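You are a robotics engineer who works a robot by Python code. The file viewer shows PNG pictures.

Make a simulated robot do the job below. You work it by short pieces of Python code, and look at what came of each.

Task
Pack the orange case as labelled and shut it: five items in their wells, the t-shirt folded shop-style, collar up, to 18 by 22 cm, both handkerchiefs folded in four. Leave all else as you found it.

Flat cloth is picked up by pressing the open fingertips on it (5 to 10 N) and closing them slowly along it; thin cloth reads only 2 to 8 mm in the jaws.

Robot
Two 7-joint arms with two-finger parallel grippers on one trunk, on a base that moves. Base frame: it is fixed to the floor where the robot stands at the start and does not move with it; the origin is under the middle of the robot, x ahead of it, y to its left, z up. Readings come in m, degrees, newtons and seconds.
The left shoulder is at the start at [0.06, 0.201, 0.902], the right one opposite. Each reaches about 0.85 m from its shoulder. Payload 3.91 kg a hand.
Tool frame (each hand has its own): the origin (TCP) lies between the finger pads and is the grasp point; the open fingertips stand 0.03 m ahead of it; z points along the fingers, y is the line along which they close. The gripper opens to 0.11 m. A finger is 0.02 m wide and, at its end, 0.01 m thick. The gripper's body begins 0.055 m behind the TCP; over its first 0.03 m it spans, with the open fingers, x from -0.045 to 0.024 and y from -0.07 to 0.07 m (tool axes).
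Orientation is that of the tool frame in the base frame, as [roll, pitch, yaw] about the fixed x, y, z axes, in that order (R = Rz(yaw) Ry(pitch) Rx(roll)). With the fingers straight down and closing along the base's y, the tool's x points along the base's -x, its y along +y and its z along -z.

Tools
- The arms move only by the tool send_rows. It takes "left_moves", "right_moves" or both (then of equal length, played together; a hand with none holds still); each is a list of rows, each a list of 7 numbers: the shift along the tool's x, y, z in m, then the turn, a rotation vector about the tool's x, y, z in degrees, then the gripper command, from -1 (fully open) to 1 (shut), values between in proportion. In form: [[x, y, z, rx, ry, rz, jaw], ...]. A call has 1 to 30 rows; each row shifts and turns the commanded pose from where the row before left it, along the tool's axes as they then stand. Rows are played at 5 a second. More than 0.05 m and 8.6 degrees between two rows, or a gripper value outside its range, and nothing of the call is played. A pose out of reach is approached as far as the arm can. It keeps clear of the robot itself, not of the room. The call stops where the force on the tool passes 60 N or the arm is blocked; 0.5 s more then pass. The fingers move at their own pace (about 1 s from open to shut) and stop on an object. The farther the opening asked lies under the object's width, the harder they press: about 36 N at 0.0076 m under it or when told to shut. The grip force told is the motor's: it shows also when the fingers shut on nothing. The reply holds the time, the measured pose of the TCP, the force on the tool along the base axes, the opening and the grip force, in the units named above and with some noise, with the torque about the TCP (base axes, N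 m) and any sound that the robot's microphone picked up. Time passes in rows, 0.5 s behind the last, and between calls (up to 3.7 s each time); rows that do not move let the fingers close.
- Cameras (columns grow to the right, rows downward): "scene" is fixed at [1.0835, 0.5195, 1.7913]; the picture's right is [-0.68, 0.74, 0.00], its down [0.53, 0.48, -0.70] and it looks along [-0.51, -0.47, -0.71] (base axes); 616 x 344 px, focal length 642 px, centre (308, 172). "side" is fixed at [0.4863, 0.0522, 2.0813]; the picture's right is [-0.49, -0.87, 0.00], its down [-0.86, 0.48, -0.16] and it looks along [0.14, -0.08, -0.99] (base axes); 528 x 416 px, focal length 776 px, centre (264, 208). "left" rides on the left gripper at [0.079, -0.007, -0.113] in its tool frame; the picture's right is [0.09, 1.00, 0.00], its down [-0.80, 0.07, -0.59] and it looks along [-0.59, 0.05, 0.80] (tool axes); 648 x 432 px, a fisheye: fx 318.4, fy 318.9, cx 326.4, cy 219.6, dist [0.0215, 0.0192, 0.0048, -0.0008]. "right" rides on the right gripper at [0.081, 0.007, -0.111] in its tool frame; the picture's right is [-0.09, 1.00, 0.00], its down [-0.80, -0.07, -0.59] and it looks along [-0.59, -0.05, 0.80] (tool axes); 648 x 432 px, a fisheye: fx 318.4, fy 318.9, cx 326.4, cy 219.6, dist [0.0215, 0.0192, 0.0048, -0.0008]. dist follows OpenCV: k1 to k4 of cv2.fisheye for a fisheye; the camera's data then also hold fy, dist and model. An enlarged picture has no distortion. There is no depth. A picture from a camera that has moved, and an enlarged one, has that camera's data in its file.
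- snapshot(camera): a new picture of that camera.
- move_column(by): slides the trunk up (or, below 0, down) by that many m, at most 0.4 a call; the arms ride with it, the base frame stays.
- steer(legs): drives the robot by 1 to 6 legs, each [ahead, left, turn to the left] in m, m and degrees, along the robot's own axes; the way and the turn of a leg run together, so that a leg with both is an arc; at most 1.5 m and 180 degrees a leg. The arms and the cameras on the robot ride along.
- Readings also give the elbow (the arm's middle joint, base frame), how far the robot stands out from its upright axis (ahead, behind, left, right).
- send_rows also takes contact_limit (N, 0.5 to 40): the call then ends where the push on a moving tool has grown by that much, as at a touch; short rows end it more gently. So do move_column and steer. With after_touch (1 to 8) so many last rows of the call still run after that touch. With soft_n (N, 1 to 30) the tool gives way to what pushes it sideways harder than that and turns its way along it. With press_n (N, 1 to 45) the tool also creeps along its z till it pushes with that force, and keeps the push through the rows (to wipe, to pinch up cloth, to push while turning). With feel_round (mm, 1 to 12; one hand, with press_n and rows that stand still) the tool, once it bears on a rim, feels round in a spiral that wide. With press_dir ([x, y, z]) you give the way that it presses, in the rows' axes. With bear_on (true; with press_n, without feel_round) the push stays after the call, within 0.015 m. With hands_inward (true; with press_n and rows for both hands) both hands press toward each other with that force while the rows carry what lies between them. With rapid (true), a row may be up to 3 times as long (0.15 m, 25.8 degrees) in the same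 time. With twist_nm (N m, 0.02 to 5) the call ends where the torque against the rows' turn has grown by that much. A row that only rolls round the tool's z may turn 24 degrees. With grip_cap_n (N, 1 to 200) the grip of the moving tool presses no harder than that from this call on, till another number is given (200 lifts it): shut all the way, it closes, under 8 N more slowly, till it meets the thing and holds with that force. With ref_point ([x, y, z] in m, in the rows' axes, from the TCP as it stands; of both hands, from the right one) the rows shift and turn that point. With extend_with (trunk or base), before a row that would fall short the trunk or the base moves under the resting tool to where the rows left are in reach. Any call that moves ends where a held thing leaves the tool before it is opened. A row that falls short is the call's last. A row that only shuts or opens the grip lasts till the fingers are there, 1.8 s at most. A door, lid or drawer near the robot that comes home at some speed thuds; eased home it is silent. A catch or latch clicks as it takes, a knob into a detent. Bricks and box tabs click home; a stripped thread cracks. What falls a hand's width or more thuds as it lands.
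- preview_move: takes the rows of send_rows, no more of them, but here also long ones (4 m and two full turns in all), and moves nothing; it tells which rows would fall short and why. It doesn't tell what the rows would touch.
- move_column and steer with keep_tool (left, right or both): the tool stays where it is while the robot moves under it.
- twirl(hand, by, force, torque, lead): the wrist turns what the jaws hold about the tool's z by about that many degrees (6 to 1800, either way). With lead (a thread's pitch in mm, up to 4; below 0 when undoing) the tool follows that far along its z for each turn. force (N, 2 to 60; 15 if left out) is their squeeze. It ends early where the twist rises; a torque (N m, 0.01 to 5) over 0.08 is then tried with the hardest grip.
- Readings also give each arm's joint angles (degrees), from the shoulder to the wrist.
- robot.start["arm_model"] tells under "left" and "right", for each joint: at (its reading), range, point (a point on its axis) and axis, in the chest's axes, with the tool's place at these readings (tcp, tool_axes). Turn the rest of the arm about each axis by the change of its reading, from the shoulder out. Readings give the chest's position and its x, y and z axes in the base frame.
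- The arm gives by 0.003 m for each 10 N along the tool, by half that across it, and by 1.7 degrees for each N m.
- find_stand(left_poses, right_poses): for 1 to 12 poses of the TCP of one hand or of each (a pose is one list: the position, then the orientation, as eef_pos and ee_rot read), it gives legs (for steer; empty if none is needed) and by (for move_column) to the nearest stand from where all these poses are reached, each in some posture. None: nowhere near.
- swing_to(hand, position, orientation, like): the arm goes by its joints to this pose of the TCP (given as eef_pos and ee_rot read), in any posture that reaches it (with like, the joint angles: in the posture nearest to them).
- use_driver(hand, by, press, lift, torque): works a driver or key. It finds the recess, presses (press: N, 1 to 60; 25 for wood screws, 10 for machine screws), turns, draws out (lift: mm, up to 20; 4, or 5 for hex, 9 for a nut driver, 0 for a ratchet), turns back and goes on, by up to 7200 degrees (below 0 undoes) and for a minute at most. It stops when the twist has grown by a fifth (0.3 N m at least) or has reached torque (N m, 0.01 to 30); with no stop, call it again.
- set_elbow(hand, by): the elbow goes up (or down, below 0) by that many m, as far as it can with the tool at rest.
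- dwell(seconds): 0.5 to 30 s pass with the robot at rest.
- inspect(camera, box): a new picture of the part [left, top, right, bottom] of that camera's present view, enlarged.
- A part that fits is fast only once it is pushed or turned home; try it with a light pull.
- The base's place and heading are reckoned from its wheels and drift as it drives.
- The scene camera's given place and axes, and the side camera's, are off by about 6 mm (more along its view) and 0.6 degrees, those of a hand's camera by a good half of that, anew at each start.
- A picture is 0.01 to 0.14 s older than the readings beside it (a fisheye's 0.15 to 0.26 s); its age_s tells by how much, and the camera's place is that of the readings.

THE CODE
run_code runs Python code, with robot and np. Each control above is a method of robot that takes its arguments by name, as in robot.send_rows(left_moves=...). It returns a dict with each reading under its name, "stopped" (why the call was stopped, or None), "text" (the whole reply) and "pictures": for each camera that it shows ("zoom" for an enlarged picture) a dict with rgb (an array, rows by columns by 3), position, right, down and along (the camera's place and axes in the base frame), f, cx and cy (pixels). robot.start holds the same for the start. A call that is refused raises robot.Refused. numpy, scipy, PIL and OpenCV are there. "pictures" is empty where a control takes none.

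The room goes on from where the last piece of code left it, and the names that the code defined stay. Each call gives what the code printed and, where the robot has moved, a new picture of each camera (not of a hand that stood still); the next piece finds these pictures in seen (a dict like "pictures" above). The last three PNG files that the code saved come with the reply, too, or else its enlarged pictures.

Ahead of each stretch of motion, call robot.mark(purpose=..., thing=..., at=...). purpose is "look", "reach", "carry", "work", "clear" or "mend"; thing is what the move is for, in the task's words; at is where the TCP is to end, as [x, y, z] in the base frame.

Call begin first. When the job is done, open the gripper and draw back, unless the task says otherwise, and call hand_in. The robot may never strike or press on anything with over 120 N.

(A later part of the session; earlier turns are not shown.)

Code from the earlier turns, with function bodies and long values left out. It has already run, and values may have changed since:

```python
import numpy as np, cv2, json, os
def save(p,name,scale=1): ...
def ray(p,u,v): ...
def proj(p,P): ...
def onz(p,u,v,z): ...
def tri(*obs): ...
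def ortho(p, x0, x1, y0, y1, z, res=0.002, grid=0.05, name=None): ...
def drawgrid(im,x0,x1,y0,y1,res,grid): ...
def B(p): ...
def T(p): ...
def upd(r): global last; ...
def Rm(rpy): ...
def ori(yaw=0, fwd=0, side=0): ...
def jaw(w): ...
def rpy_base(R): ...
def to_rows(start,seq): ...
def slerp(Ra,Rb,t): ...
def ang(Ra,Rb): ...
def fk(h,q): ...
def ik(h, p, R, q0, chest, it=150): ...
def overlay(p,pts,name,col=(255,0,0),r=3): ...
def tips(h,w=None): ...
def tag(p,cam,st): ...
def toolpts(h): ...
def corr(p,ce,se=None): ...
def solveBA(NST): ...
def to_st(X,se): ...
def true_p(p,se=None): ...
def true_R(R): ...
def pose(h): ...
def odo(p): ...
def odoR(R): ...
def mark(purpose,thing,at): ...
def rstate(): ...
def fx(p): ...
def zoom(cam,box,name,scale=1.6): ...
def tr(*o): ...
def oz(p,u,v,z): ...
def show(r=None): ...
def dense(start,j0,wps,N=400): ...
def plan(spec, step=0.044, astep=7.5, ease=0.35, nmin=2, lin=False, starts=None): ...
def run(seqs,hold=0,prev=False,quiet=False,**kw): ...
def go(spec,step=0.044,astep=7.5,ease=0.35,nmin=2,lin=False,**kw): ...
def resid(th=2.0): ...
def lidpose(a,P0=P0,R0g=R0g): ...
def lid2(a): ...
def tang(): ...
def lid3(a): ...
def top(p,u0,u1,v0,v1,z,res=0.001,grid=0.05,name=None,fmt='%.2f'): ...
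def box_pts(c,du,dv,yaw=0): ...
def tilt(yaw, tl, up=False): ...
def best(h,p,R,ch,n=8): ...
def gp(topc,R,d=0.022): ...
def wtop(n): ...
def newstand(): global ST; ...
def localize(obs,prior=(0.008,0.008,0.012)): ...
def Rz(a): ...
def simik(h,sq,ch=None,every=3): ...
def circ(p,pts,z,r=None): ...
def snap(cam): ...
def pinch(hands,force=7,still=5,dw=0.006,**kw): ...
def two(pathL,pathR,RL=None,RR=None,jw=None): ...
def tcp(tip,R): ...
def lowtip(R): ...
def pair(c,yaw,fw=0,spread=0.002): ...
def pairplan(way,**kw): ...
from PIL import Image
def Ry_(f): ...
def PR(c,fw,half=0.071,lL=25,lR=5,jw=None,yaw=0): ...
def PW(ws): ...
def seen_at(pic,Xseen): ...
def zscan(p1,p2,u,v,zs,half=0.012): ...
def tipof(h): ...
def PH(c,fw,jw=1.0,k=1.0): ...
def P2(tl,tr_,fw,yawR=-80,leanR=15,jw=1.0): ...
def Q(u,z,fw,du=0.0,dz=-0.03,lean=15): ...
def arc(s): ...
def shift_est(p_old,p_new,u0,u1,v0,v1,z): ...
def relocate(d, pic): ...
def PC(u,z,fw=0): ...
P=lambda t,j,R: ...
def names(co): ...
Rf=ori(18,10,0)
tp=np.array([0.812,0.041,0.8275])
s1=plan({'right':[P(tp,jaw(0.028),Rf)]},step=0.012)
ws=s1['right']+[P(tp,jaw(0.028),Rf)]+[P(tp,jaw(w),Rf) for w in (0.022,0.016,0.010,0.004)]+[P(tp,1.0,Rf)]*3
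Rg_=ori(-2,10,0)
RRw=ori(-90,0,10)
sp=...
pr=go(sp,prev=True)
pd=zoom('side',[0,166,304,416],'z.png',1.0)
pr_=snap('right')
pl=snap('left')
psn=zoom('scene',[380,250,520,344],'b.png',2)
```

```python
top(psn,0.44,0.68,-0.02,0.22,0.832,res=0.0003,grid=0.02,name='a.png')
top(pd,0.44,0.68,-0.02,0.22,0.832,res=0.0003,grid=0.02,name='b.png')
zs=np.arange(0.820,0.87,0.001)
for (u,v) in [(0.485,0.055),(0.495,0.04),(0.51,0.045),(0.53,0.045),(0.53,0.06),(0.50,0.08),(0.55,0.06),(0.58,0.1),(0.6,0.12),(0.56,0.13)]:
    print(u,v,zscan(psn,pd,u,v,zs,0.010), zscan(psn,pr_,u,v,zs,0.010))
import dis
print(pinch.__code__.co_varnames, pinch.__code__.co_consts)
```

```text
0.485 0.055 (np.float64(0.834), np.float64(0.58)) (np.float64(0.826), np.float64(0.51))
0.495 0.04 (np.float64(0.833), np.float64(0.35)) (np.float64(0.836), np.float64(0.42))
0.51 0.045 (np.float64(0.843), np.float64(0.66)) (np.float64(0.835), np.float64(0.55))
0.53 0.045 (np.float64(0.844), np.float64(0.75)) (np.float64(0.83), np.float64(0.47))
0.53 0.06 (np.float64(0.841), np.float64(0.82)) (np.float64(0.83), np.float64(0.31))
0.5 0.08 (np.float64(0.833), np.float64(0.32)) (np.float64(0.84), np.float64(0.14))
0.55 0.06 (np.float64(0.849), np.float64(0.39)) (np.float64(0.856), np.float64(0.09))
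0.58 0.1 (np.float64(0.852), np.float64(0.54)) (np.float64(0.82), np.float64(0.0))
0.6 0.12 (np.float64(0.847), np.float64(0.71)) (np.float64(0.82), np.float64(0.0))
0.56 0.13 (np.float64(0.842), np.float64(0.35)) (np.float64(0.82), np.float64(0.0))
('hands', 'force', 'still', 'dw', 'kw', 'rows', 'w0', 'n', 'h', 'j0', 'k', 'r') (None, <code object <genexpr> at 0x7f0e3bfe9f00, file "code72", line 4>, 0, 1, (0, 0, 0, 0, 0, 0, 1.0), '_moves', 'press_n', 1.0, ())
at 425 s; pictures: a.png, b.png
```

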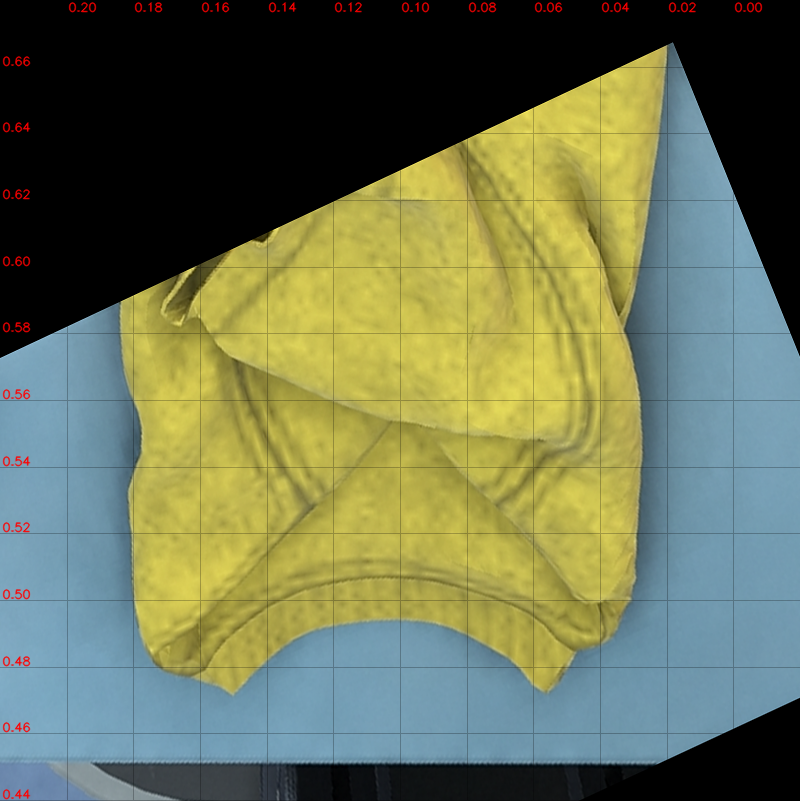

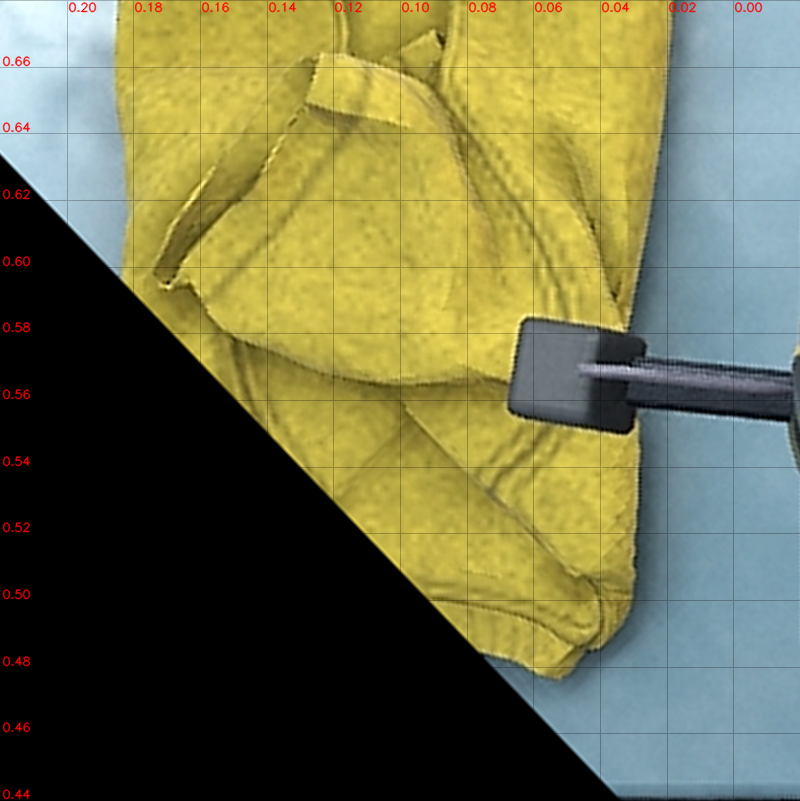

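```python
RLs=ori(-90,0,-21); RRs=ori(-90,0,9)
print(lowtip(RLs),lowtip(RRs))
vL,vR=0.163,0.044
def H2(uL,z,jw,fw=0,uR=None,dvL=0,dvR=0,zR=None):
    RL_=ori(-90,fw,-21); RR_=ori(-90,fw,9)
    return {'left':P([uL,vL+dvL,z],jw,RL_),'right':P([uL+0.004 if uR is None else uR,vR+dvR,z-0.002 if zR is None else zR],jw,RR_)}
app=[H2(0.498,0.885,jaw(0.05),dvL=0.02,dvR=-0.01),H2(0.497,0.832,jaw(0.05),dvL=0.002)]
arcw=[H2(0.525,0.875,1.0),H2(0.59,0.935,1.0),H2(0.68,0.96,1.0),H2(0.76,0.945,1.0),H2(0.825,0.895,1.0,uR=0.825)]
pr=go(PW(app+arcw),prev=True); print(pr['text'][:600])
for fw in (0,-10,-20):
  for u in (0.82,0.84,0.86):
    pr=go(PW(app+arcw[:-1]+[H2(u,0.895,1.0,fw=fw,uR=u)]),prev=True,quiet=True); print(fw,u,pr['text'][:160].replace('\n',' '))
```

```text
0.0035836794954530035 0.0015643446504023087
16 rows; every row is in reach
every row is in reach
16 rows; every row is in reach
0 0.82 every row is in reach
16 rows; every row is in reach
0 0.84 every row is in reach
17 rows; every row is in reach
0 0.86 every row is in reach
16 rows; every row is in reach
-10 0.82 every row is in reach
16 rows; every row is in reach
-10 0.84 every row is in reach
17 rows; right hand would fall short: row 17 (row 17: joint 4 at its end (1 is at the shoulder); short by 0.009 m and 1.0 degrees; no clear posture reaches the last pose from here; it does with the base 0.1 m ahead and 0.0 to the left; it does with the tool turned by [26.0, -13.0, -7.0] degrees about the base axes; with extend_with the robot looks for a place from which the rows are in reach)
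-10 0.86 right hand would fall short: row 17 (row 17: joint 4 at its end (1 is at the shoulder); short by 0.009 m and 1.0 degrees; no clear posture reaches the last pose
17 rows; right hand would fall short: row 17 (row 17: joint 4 at its end (1 is at the shoulder); short by 0.008 m and 2.0 degrees; no clear posture reaches the last pose from here; it does with the base 0.1 m ahead and 0.0 to the left; it does with the tool turned by [25.0, -13.0, -11.0] degrees about the base axes; with extend_with the robot looks for a place from which the rows are in reach)
-20 0.82 right hand would fall short: row 17 (row 17: joint 4 at its end (1 is at the shoulder); short by 0.008 m and 2.0 degrees; no clear posture reaches the last pose
17 rows; left hand would fall short: row 17 (row 17: joint 4 at its end (1 is at the shoulder); short by 0.004 m and 1.0 degrees; no clear posture reaches the last pose from here; it does with the base 0.1 m ahead and 0.0 to the left; it does with the tool turned by [4.0, -13.0, 5.0] degrees about the base axes; with extend_with the robot looks for a place from which the rows are in reach)
right hand would fall short: row 16, 17 (row 16: joint 4 at its end (1 is at the shoulder); short by 0.009 m and 2.0 degrees; no clear posture reaches the last pose from here; it does with the base 0.1 m ahead and 0.0 to the left; it does with the tool turned by [25.0, -13.0, -11.0] degrees about the base axes; with extend_with the robot looks for a place from which the rows are in reach)
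-20 0.84 left hand would fall short: row 17 (row 17: joint 4 at its end (1 is at the shoulder); short by 0.004 m and 1.0 degrees; no clear posture reaches the last pose 
17 rows; left hand would fall short: row 16, 17 (row 16: joint 4 at its end (1 is at the shoulder); short by 0.004 m and 1.0 degrees; no clear posture reaches the last pose from here; it does with the base 0.1 m ahead and 0.0 to the left; it does with the tool turned by [26.0, -16.0, 1.0] degrees about the base axes; with extend_with the robot looks for a place from which the rows are in reach)
right hand would fall short: row 16, 17 (row 16: the arm is stretched; short by 0.023 m and 4.0 degrees; no clear posture reaches the last pose from here; it does with the base 0.1 m ahead and 0.0 to the left; it does with the tool turned by [9.0, -28.0, -5.0] degrees about the base axes; with extend_with the robot looks for a place from which the rows are in reach)
-20 0.86 left hand would fall short: row 16, 17 (row 16: joint 4 at its end (1 is at the shoulder); short by 0.004 m and 1.0 degrees; no clear posture reaches the last p
at 425 s; pictures: scene, side
```

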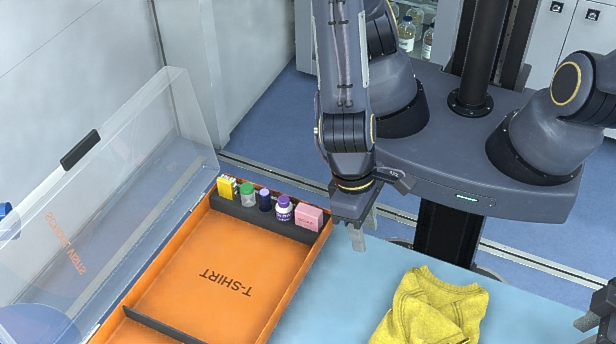

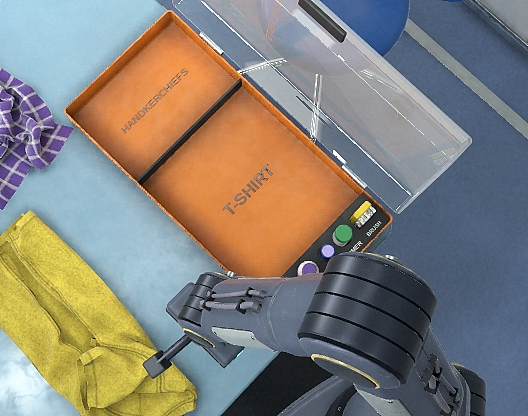

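```python
mark('reach','t-shirt: both shoulders',tcp(np.array([0.499,0.044,0.848]),RRs))
r=go(PW([H2(0.500,0.89,jaw(0.05),dvL=0.02,dvR=-0.012),H2(0.497,0.850,jaw(0.05),dvL=0.003)]))
pr_=snap('right'); pl=snap('left')
a=top(pr_,0.44,0.58,-0.01,0.13,0.832,res=0.0002,grid=0.02)
b=top(pl,0.44,0.58,0.08,0.22,0.832,res=0.0002,grid=0.02)
Image.fromarray(np.hstack([b,a])).save('a.png')
Image.fromarray(np.hstack([pl['rgb'],pr_['rgb']])).resize((1944,648)).save('b.png')
print(tipof('left'),tipof('right'))
```

```text
| left joints allow a turn about the tool's z of: [230.0, -360.0]
  | right joints allow a turn about the tool's z of: [120.0, -360.0]
left p [0.4969 0.1764 0.8776] z [-0.003 -0.357 -0.934] y [ 1.    -0.    -0.003] w 0.05 gf 0.0 F [ 0.4 -0.3 -0.2] el [0.49 0.36 1.36] q [12.1, 43.2, 1.1, 135.9, -1.7, 1.3, -99.8]
right p [0.501  0.04   0.8776] z [-0.002  0.165 -0.986] y [ 1.     0.001 -0.002] w 0.05 gf 0.0 F [-0.3 -0.5 -0.4] el [ 0.48 -0.06  1.38] q [-42.3, 57.1, -11.3, 124.6, 10.6, 5.0, 115.1]
robot [0.2065 0.027  1.1469 0.1621] t 426.7 [-0.591, -0.001]
[0.4968 0.1657 0.8496] [0.5009 0.045  0.848 ]
at 427 s; pictures: scene, right, left, side, a.png, b.png
```

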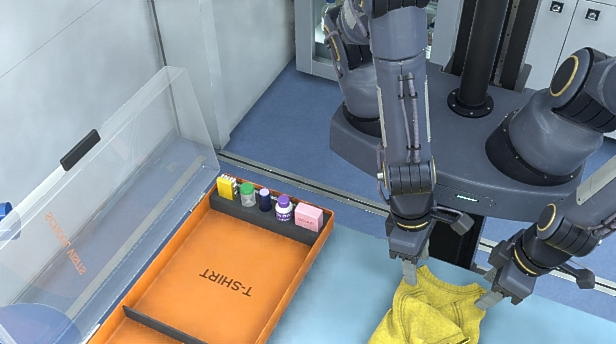

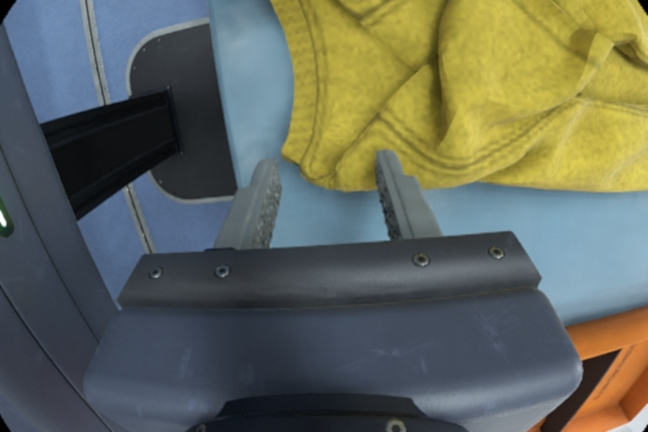

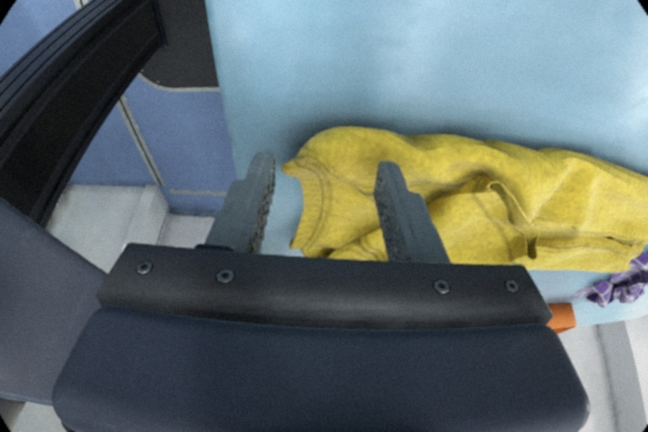

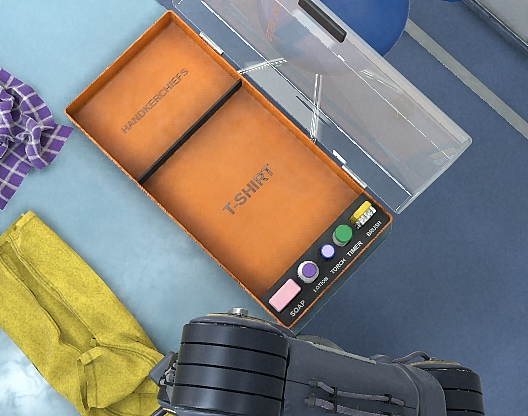

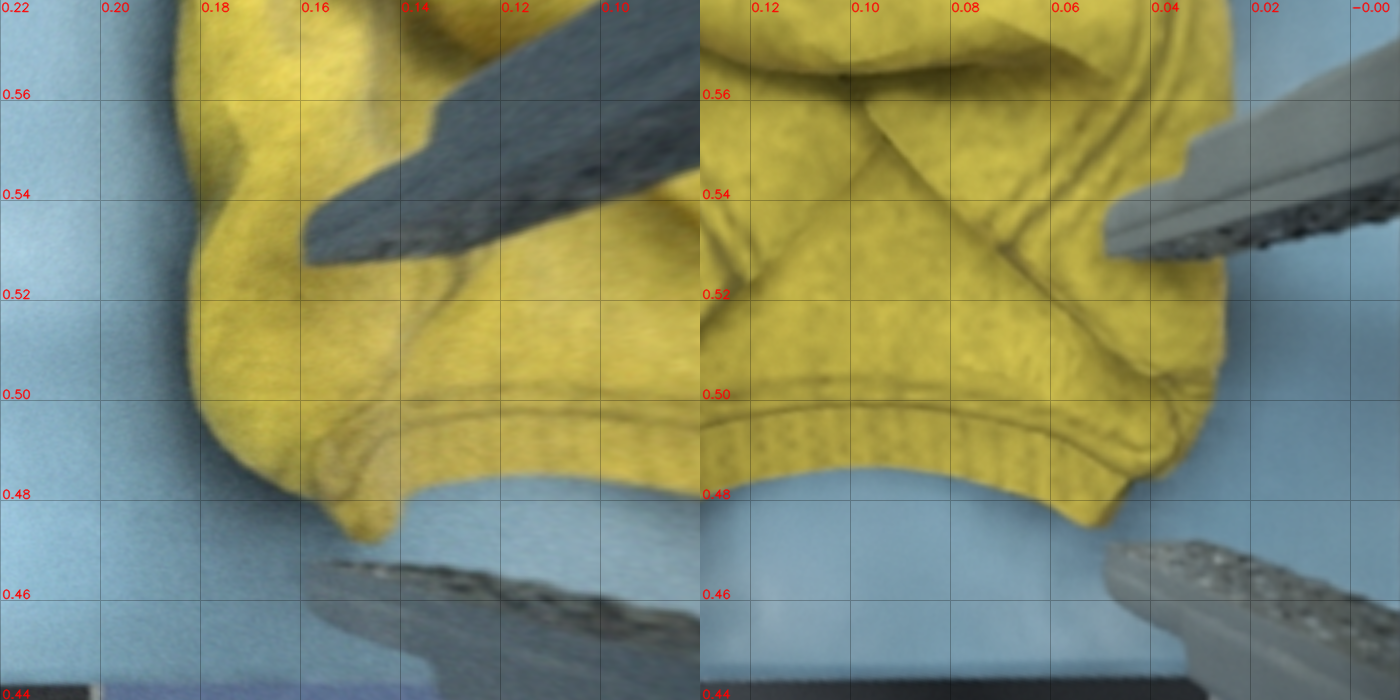

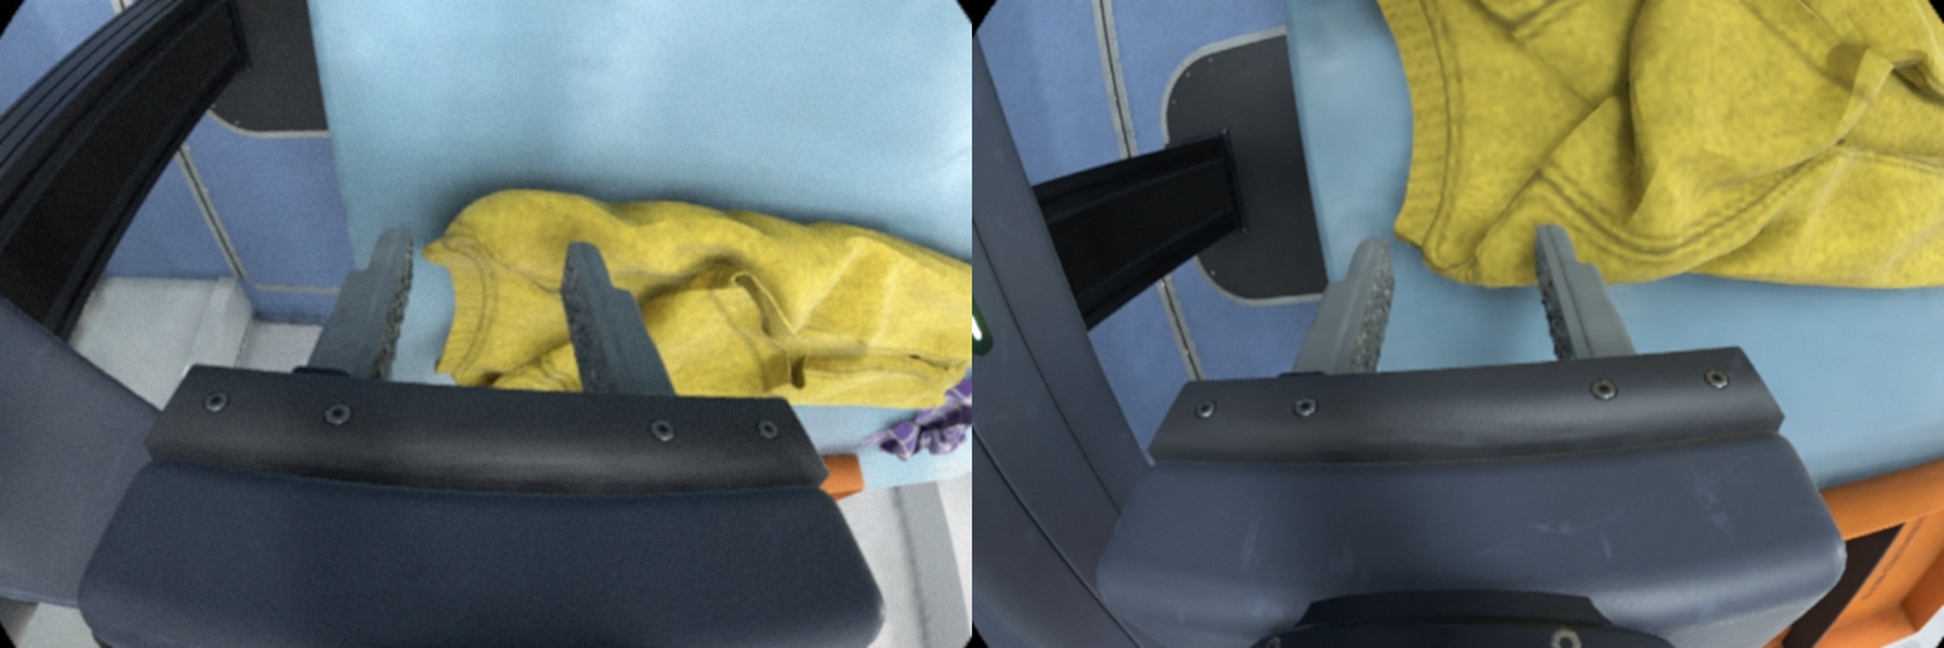

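```python
vL,vR=0.159,0.046
mark('reach','t-shirt: pinch both shoulders',tcp(np.array([0.501,0.046,0.826]),RRs))
r=go(PW([H2(0.497,0.8295,jaw(0.05),uR=0.501)]),step=0.012,quiet=True)
print(tipof('left'),tipof('right'))
r=pinch(['left','right'],force=6,still=4)
print(tipof('left'),tipof('right'))
pr_=snap('right'); pl=snap('left')
Image.fromarray(np.hstack([pl['rgb'],pr_['rgb']])).resize((1944,648)).save('b.png')
pd=zoom('side',[0,166,304,416],'z.png',1.0)
top(pd,0.44,0.94,-0.14,0.26,0.830,res=0.0005,name='a.png')
psn=zoom('scene',[380,250,520,344],'c.png',2)
```

```text
[0.4971 0.159  0.8296] [0.5015 0.0454 0.8272]
  | left joints allow a turn about the tool's z of: [160.0, -360.0]
  | right joints allow a turn about the tool's z of: [120.0, -360.0]
left p [0.4971 0.1682 0.8549] z [ 0.002 -0.367 -0.93 ] y [ 1.    -0.006  0.005] w 0.0066 gf 6.8 F [ 0.4 -0.3  4.5] el [0.51 0.36 1.34] q [13.2, 49.0, 1.6, 134.5, -3.1, -3.4, -99.7]
right p [0.5014 0.0423 0.8547] z [ 0.006  0.15  -0.989] y [ 1.    -0.007  0.005] w 0.0066 gf 7.3 F [ 0.8 -0.7  6.3] el [ 0.49 -0.04  1.36] q [-42.2, 61.9, -11.2, 122.9, 11.7, 2.3, 115.1]
robot [0.2062 0.0269 1.1468 0.1621] t 435.8 [-0.591, -0.001]
[0.4972 0.1572 0.827 ] [0.5016 0.0468 0.825 ]
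at 436 s; pictures: scene, right, left, side, z.png, a.png, c.png
```

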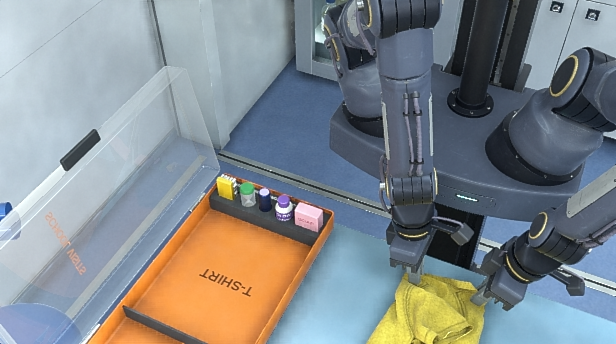

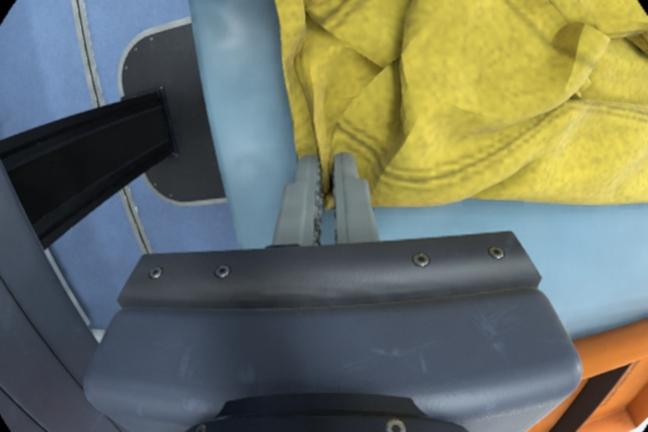

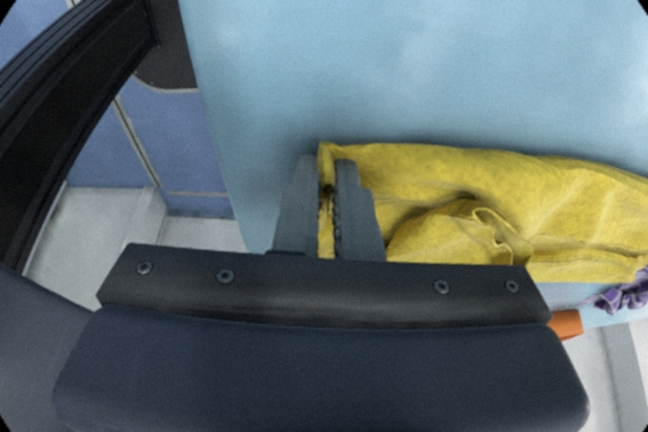

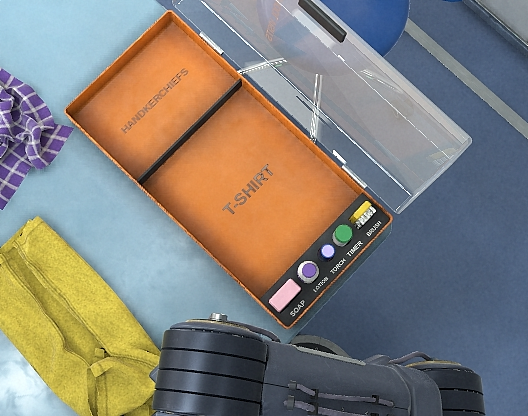

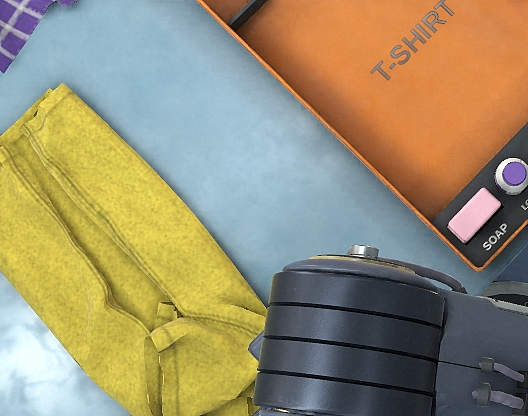

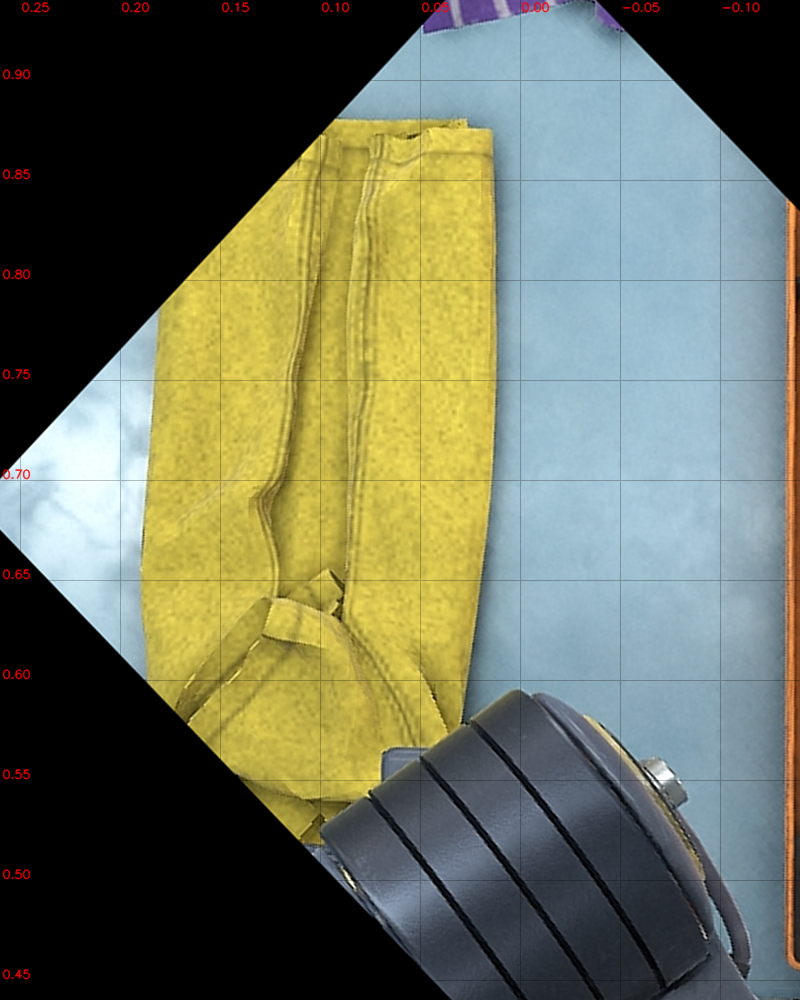

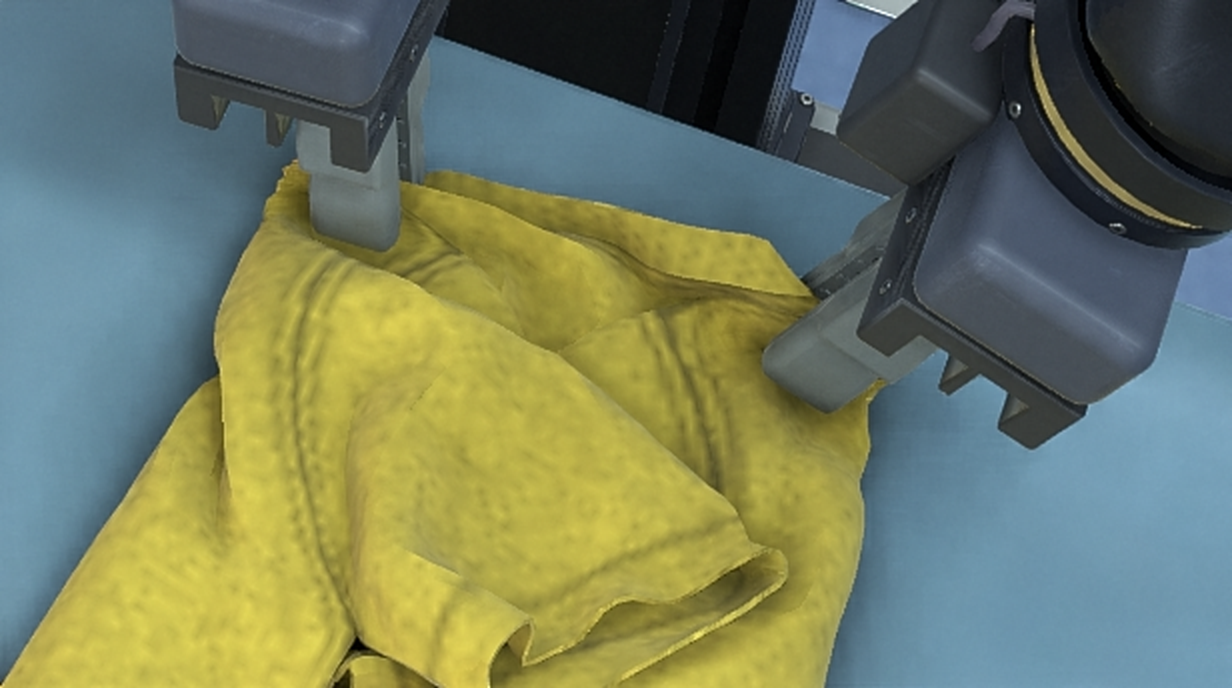

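```python
vL,vR=0.158,0.046
arcw=[H2(0.520,0.868,1.0),H2(0.585,0.930,1.0,dvL=0.001,dvR=-0.001),H2(0.675,0.955,1.0,dvL=0.001,dvR=-0.002),H2(0.755,0.938,1.0,dvL=0.0,dvR=-0.003,uR=0.757),H2(0.822,0.888,1.0,uR=0.823,dvL=-0.001,dvR=-0.004)]
mark('work','t-shirt: fold in half, collar up',tcp(np.array([0.823,0.042,0.886]),RRs))
pr=go(PW(arcw),prev=True)
if 'every row' in pr['text']:
    r=go(PW(arcw))
print(tipof('left'),tipof('right'))
pr_=snap('right'); pl=snap('left')
Image.fromarray(np.hstack([pl['rgb'],pr_['rgb']])).resize((1944,648)).save('b.png')
pd=zoom('side',[0,166,304,416],'z.png',1.0)
top(pd,0.54,0.94,-0.10,0.26,0.835,res=0.0005,name='a.png')
a=top(pr_,0.62,0.94,-0.04,0.22,0.835,res=0.0004,grid=0.02)
b=top(pl,0.62,0.94,-0.04,0.22,0.835,res=0.0004,grid=0.02)
Image.fromarray(np.hstack([b,a])).save('c.png')
```

```text
11 rows; every row is in reach
  | left joints allow a turn about the tool's z of: [100.0, -290.0]
  | right joints allow a turn about the tool's z of: [80.0, -300.0]
left p [0.822  0.1683 0.9137] z [-0.004 -0.352 -0.936] y [ 1.     0.003 -0.005] w 0.0038 gf 36.5 F [ 0.1 -0.3 -0.1] el [0.57 0.29 1.28] q [2.4, 63.7, -0.1, 62.2, 0.8, 54.2, -92.9]
right p [0.8227 0.038  0.9122] z [-0.002  0.158 -0.987] y [ 1.     0.003 -0.002] w 0.0059 gf 4.5 F [ 0.1  0.4 -0.8] el [ 0.57 -0.09  1.27] q [-22.7, 74.9, -16.4, 52.1, 6.4, 57.2, 104.2]
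robot [0.208  0.0268 1.147  0.1621] t 438.4 [-0.591, -0.001]
[0.8219 0.1577 0.8856] [0.8226 0.0427 0.8826]
at 438 s; pictures: scene, right, left, side, z.png, a.png, c.png
```

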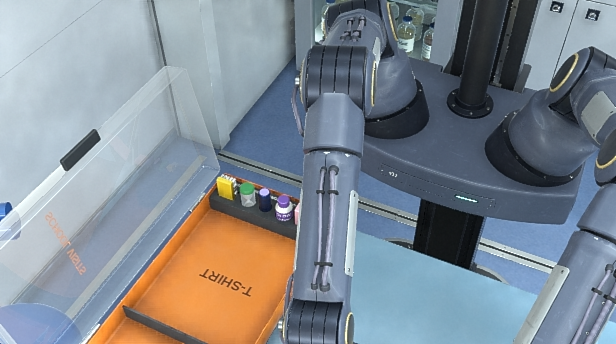

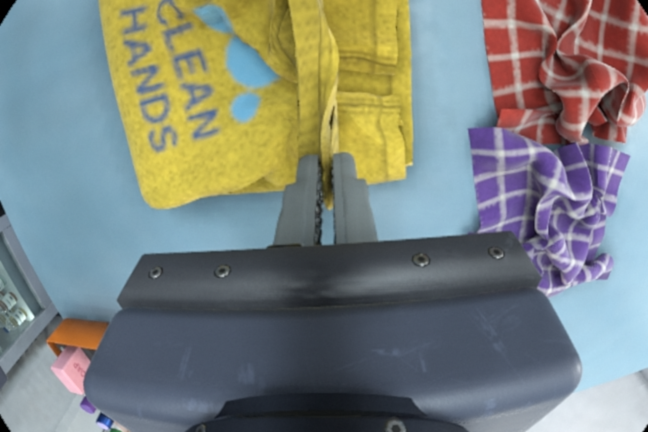

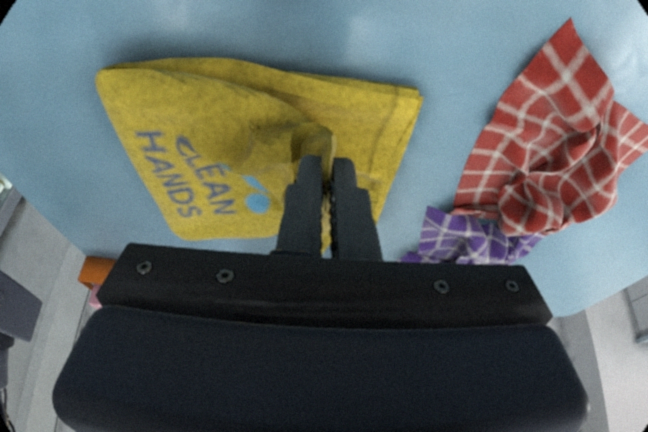

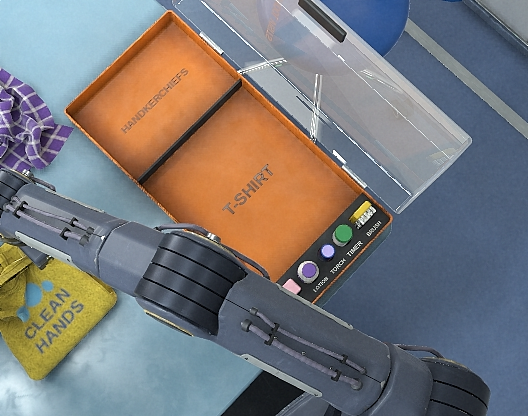

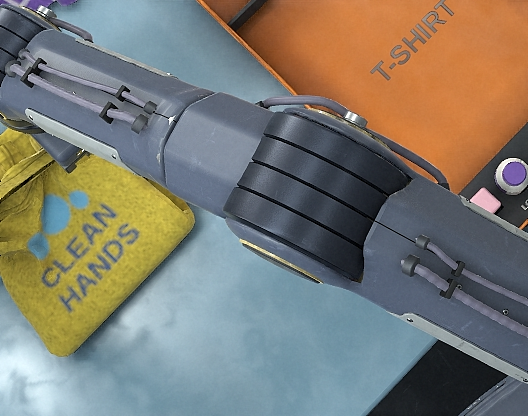

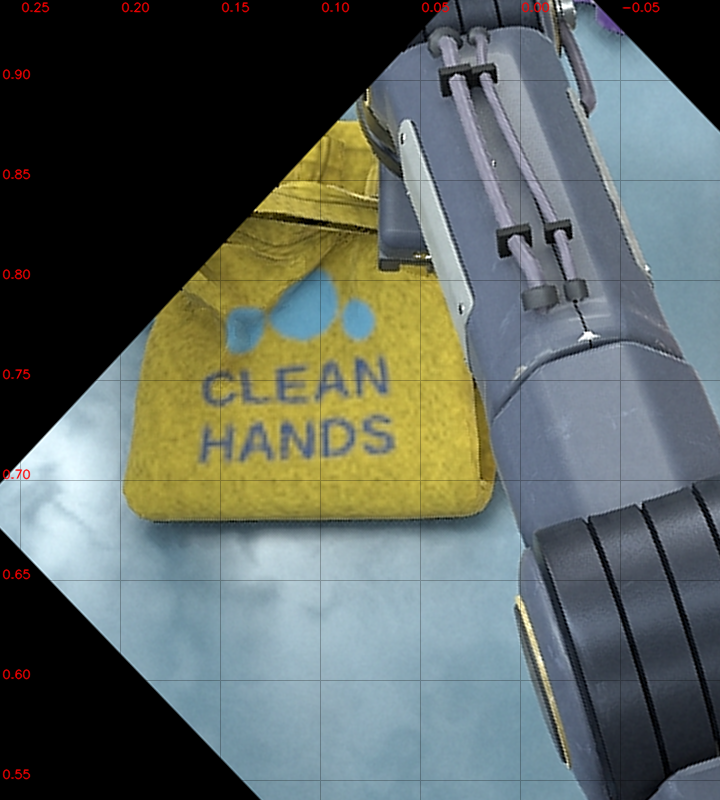

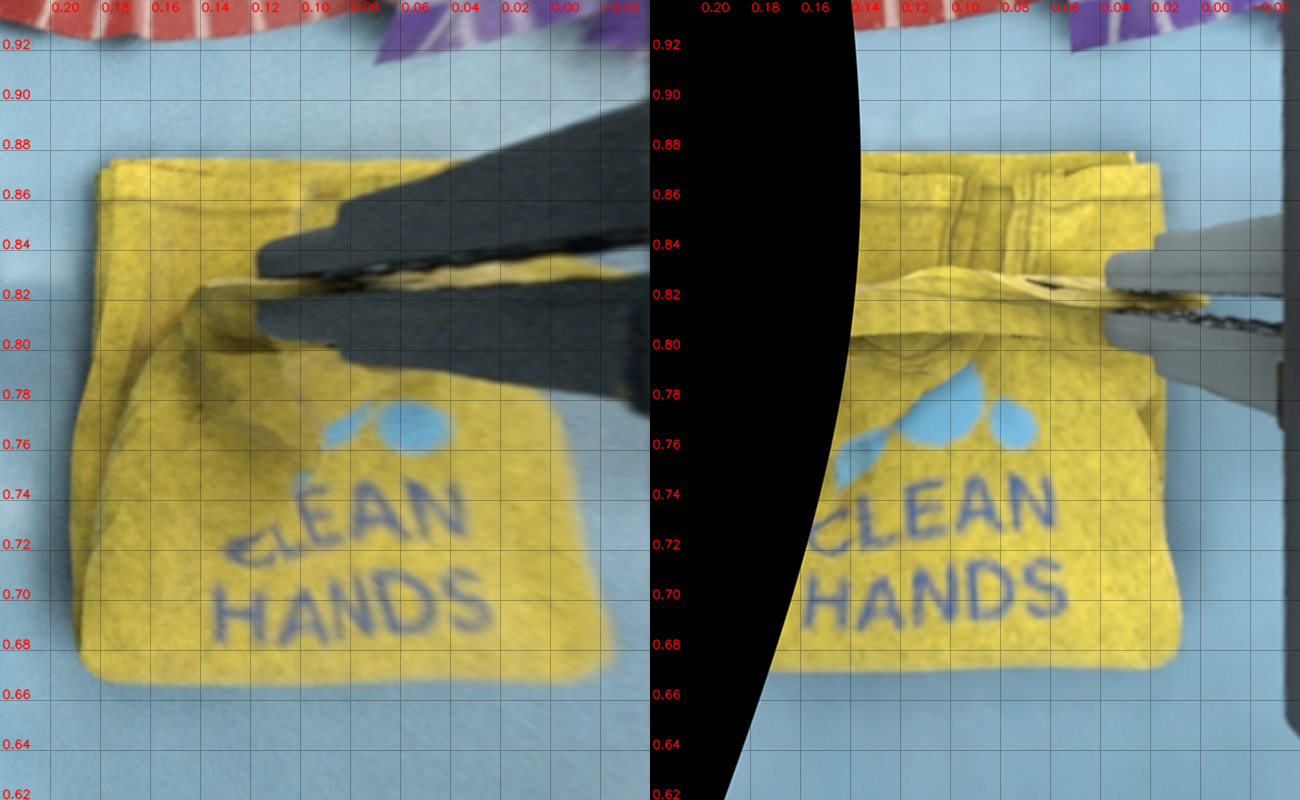

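```python
mark('work','t-shirt: lay the collar down',tcp(np.array([0.835,0.042,0.891]),ori(-90,-10,9)))
w_=H2(0.835,0.893,1.0,fw=-10,uR=0.835,dvL=0.001,dvR=-0.005)
pr=go(PW([w_]),prev=True,astep=4)
if 'every row' in pr['text']:
    r=go(PW([w_]),astep=4,quiet=True)
    print(tipof('left'),tipof('right'))
    mark('clear','t-shirt',tcp(np.array([0.835,0.042,0.891]),ori(-90,-10,9)))
    w2=H2(0.835,0.893,jaw(0.06),fw=-10,uR=0.835,dvL=0.001,dvR=-0.005)
    r=run(PW([w2,w2,w2]))
pr_=snap('right'); pl=snap('left')
Image.fromarray(np.hstack([pl['rgb'],pr_['rgb']])).resize((1944,648)).save('b.png')
a=top(pr_,0.62,0.94,-0.04,0.22,0.835,res=0.0004,grid=0.02)
b=top(pl,0.62,0.94,-0.04,0.22,0.835,res=0.0004,grid=0.02)
Image.fromarray(np.hstack([b,a])).save('c.png')
```

```text
4 rows; every row is in reach
[0.8351 0.159  0.8933] [0.8358 0.0412 0.8899]
  | left joints allow a turn about the tool's z of: [90.0, -280.0]
  | right joints allow a turn about the tool's z of: [70.0, -280.0]
left p [0.8406 0.1697 0.9204] z [-0.176 -0.356 -0.918] y [ 0.984 -0.061 -0.165] w 0.0598 gf 0.2 F [ 0.8 -0.6 -0.3] el [0.59 0.27 1.23] q [2.3, 73.5, 0.0, 40.3, 0.6, 76.3, -92.7]
right p [0.84   0.036  0.9203] z [-0.175  0.15  -0.973] y [ 0.985  0.023 -0.173] w 0.0602 gf 0.0 F [-0.   0.3 -0.4] el [ 0.59 -0.09  1.21] q [-17.9, 85.7, -15.2, 25.9, 7.2, 81.3, 104.5]
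robot [0.2083 0.0267 1.147  0.1621] t 441.3 [-0.591, -0.001]
at 441 s; pictures: scene, right, left, side, b.png, c.png
```

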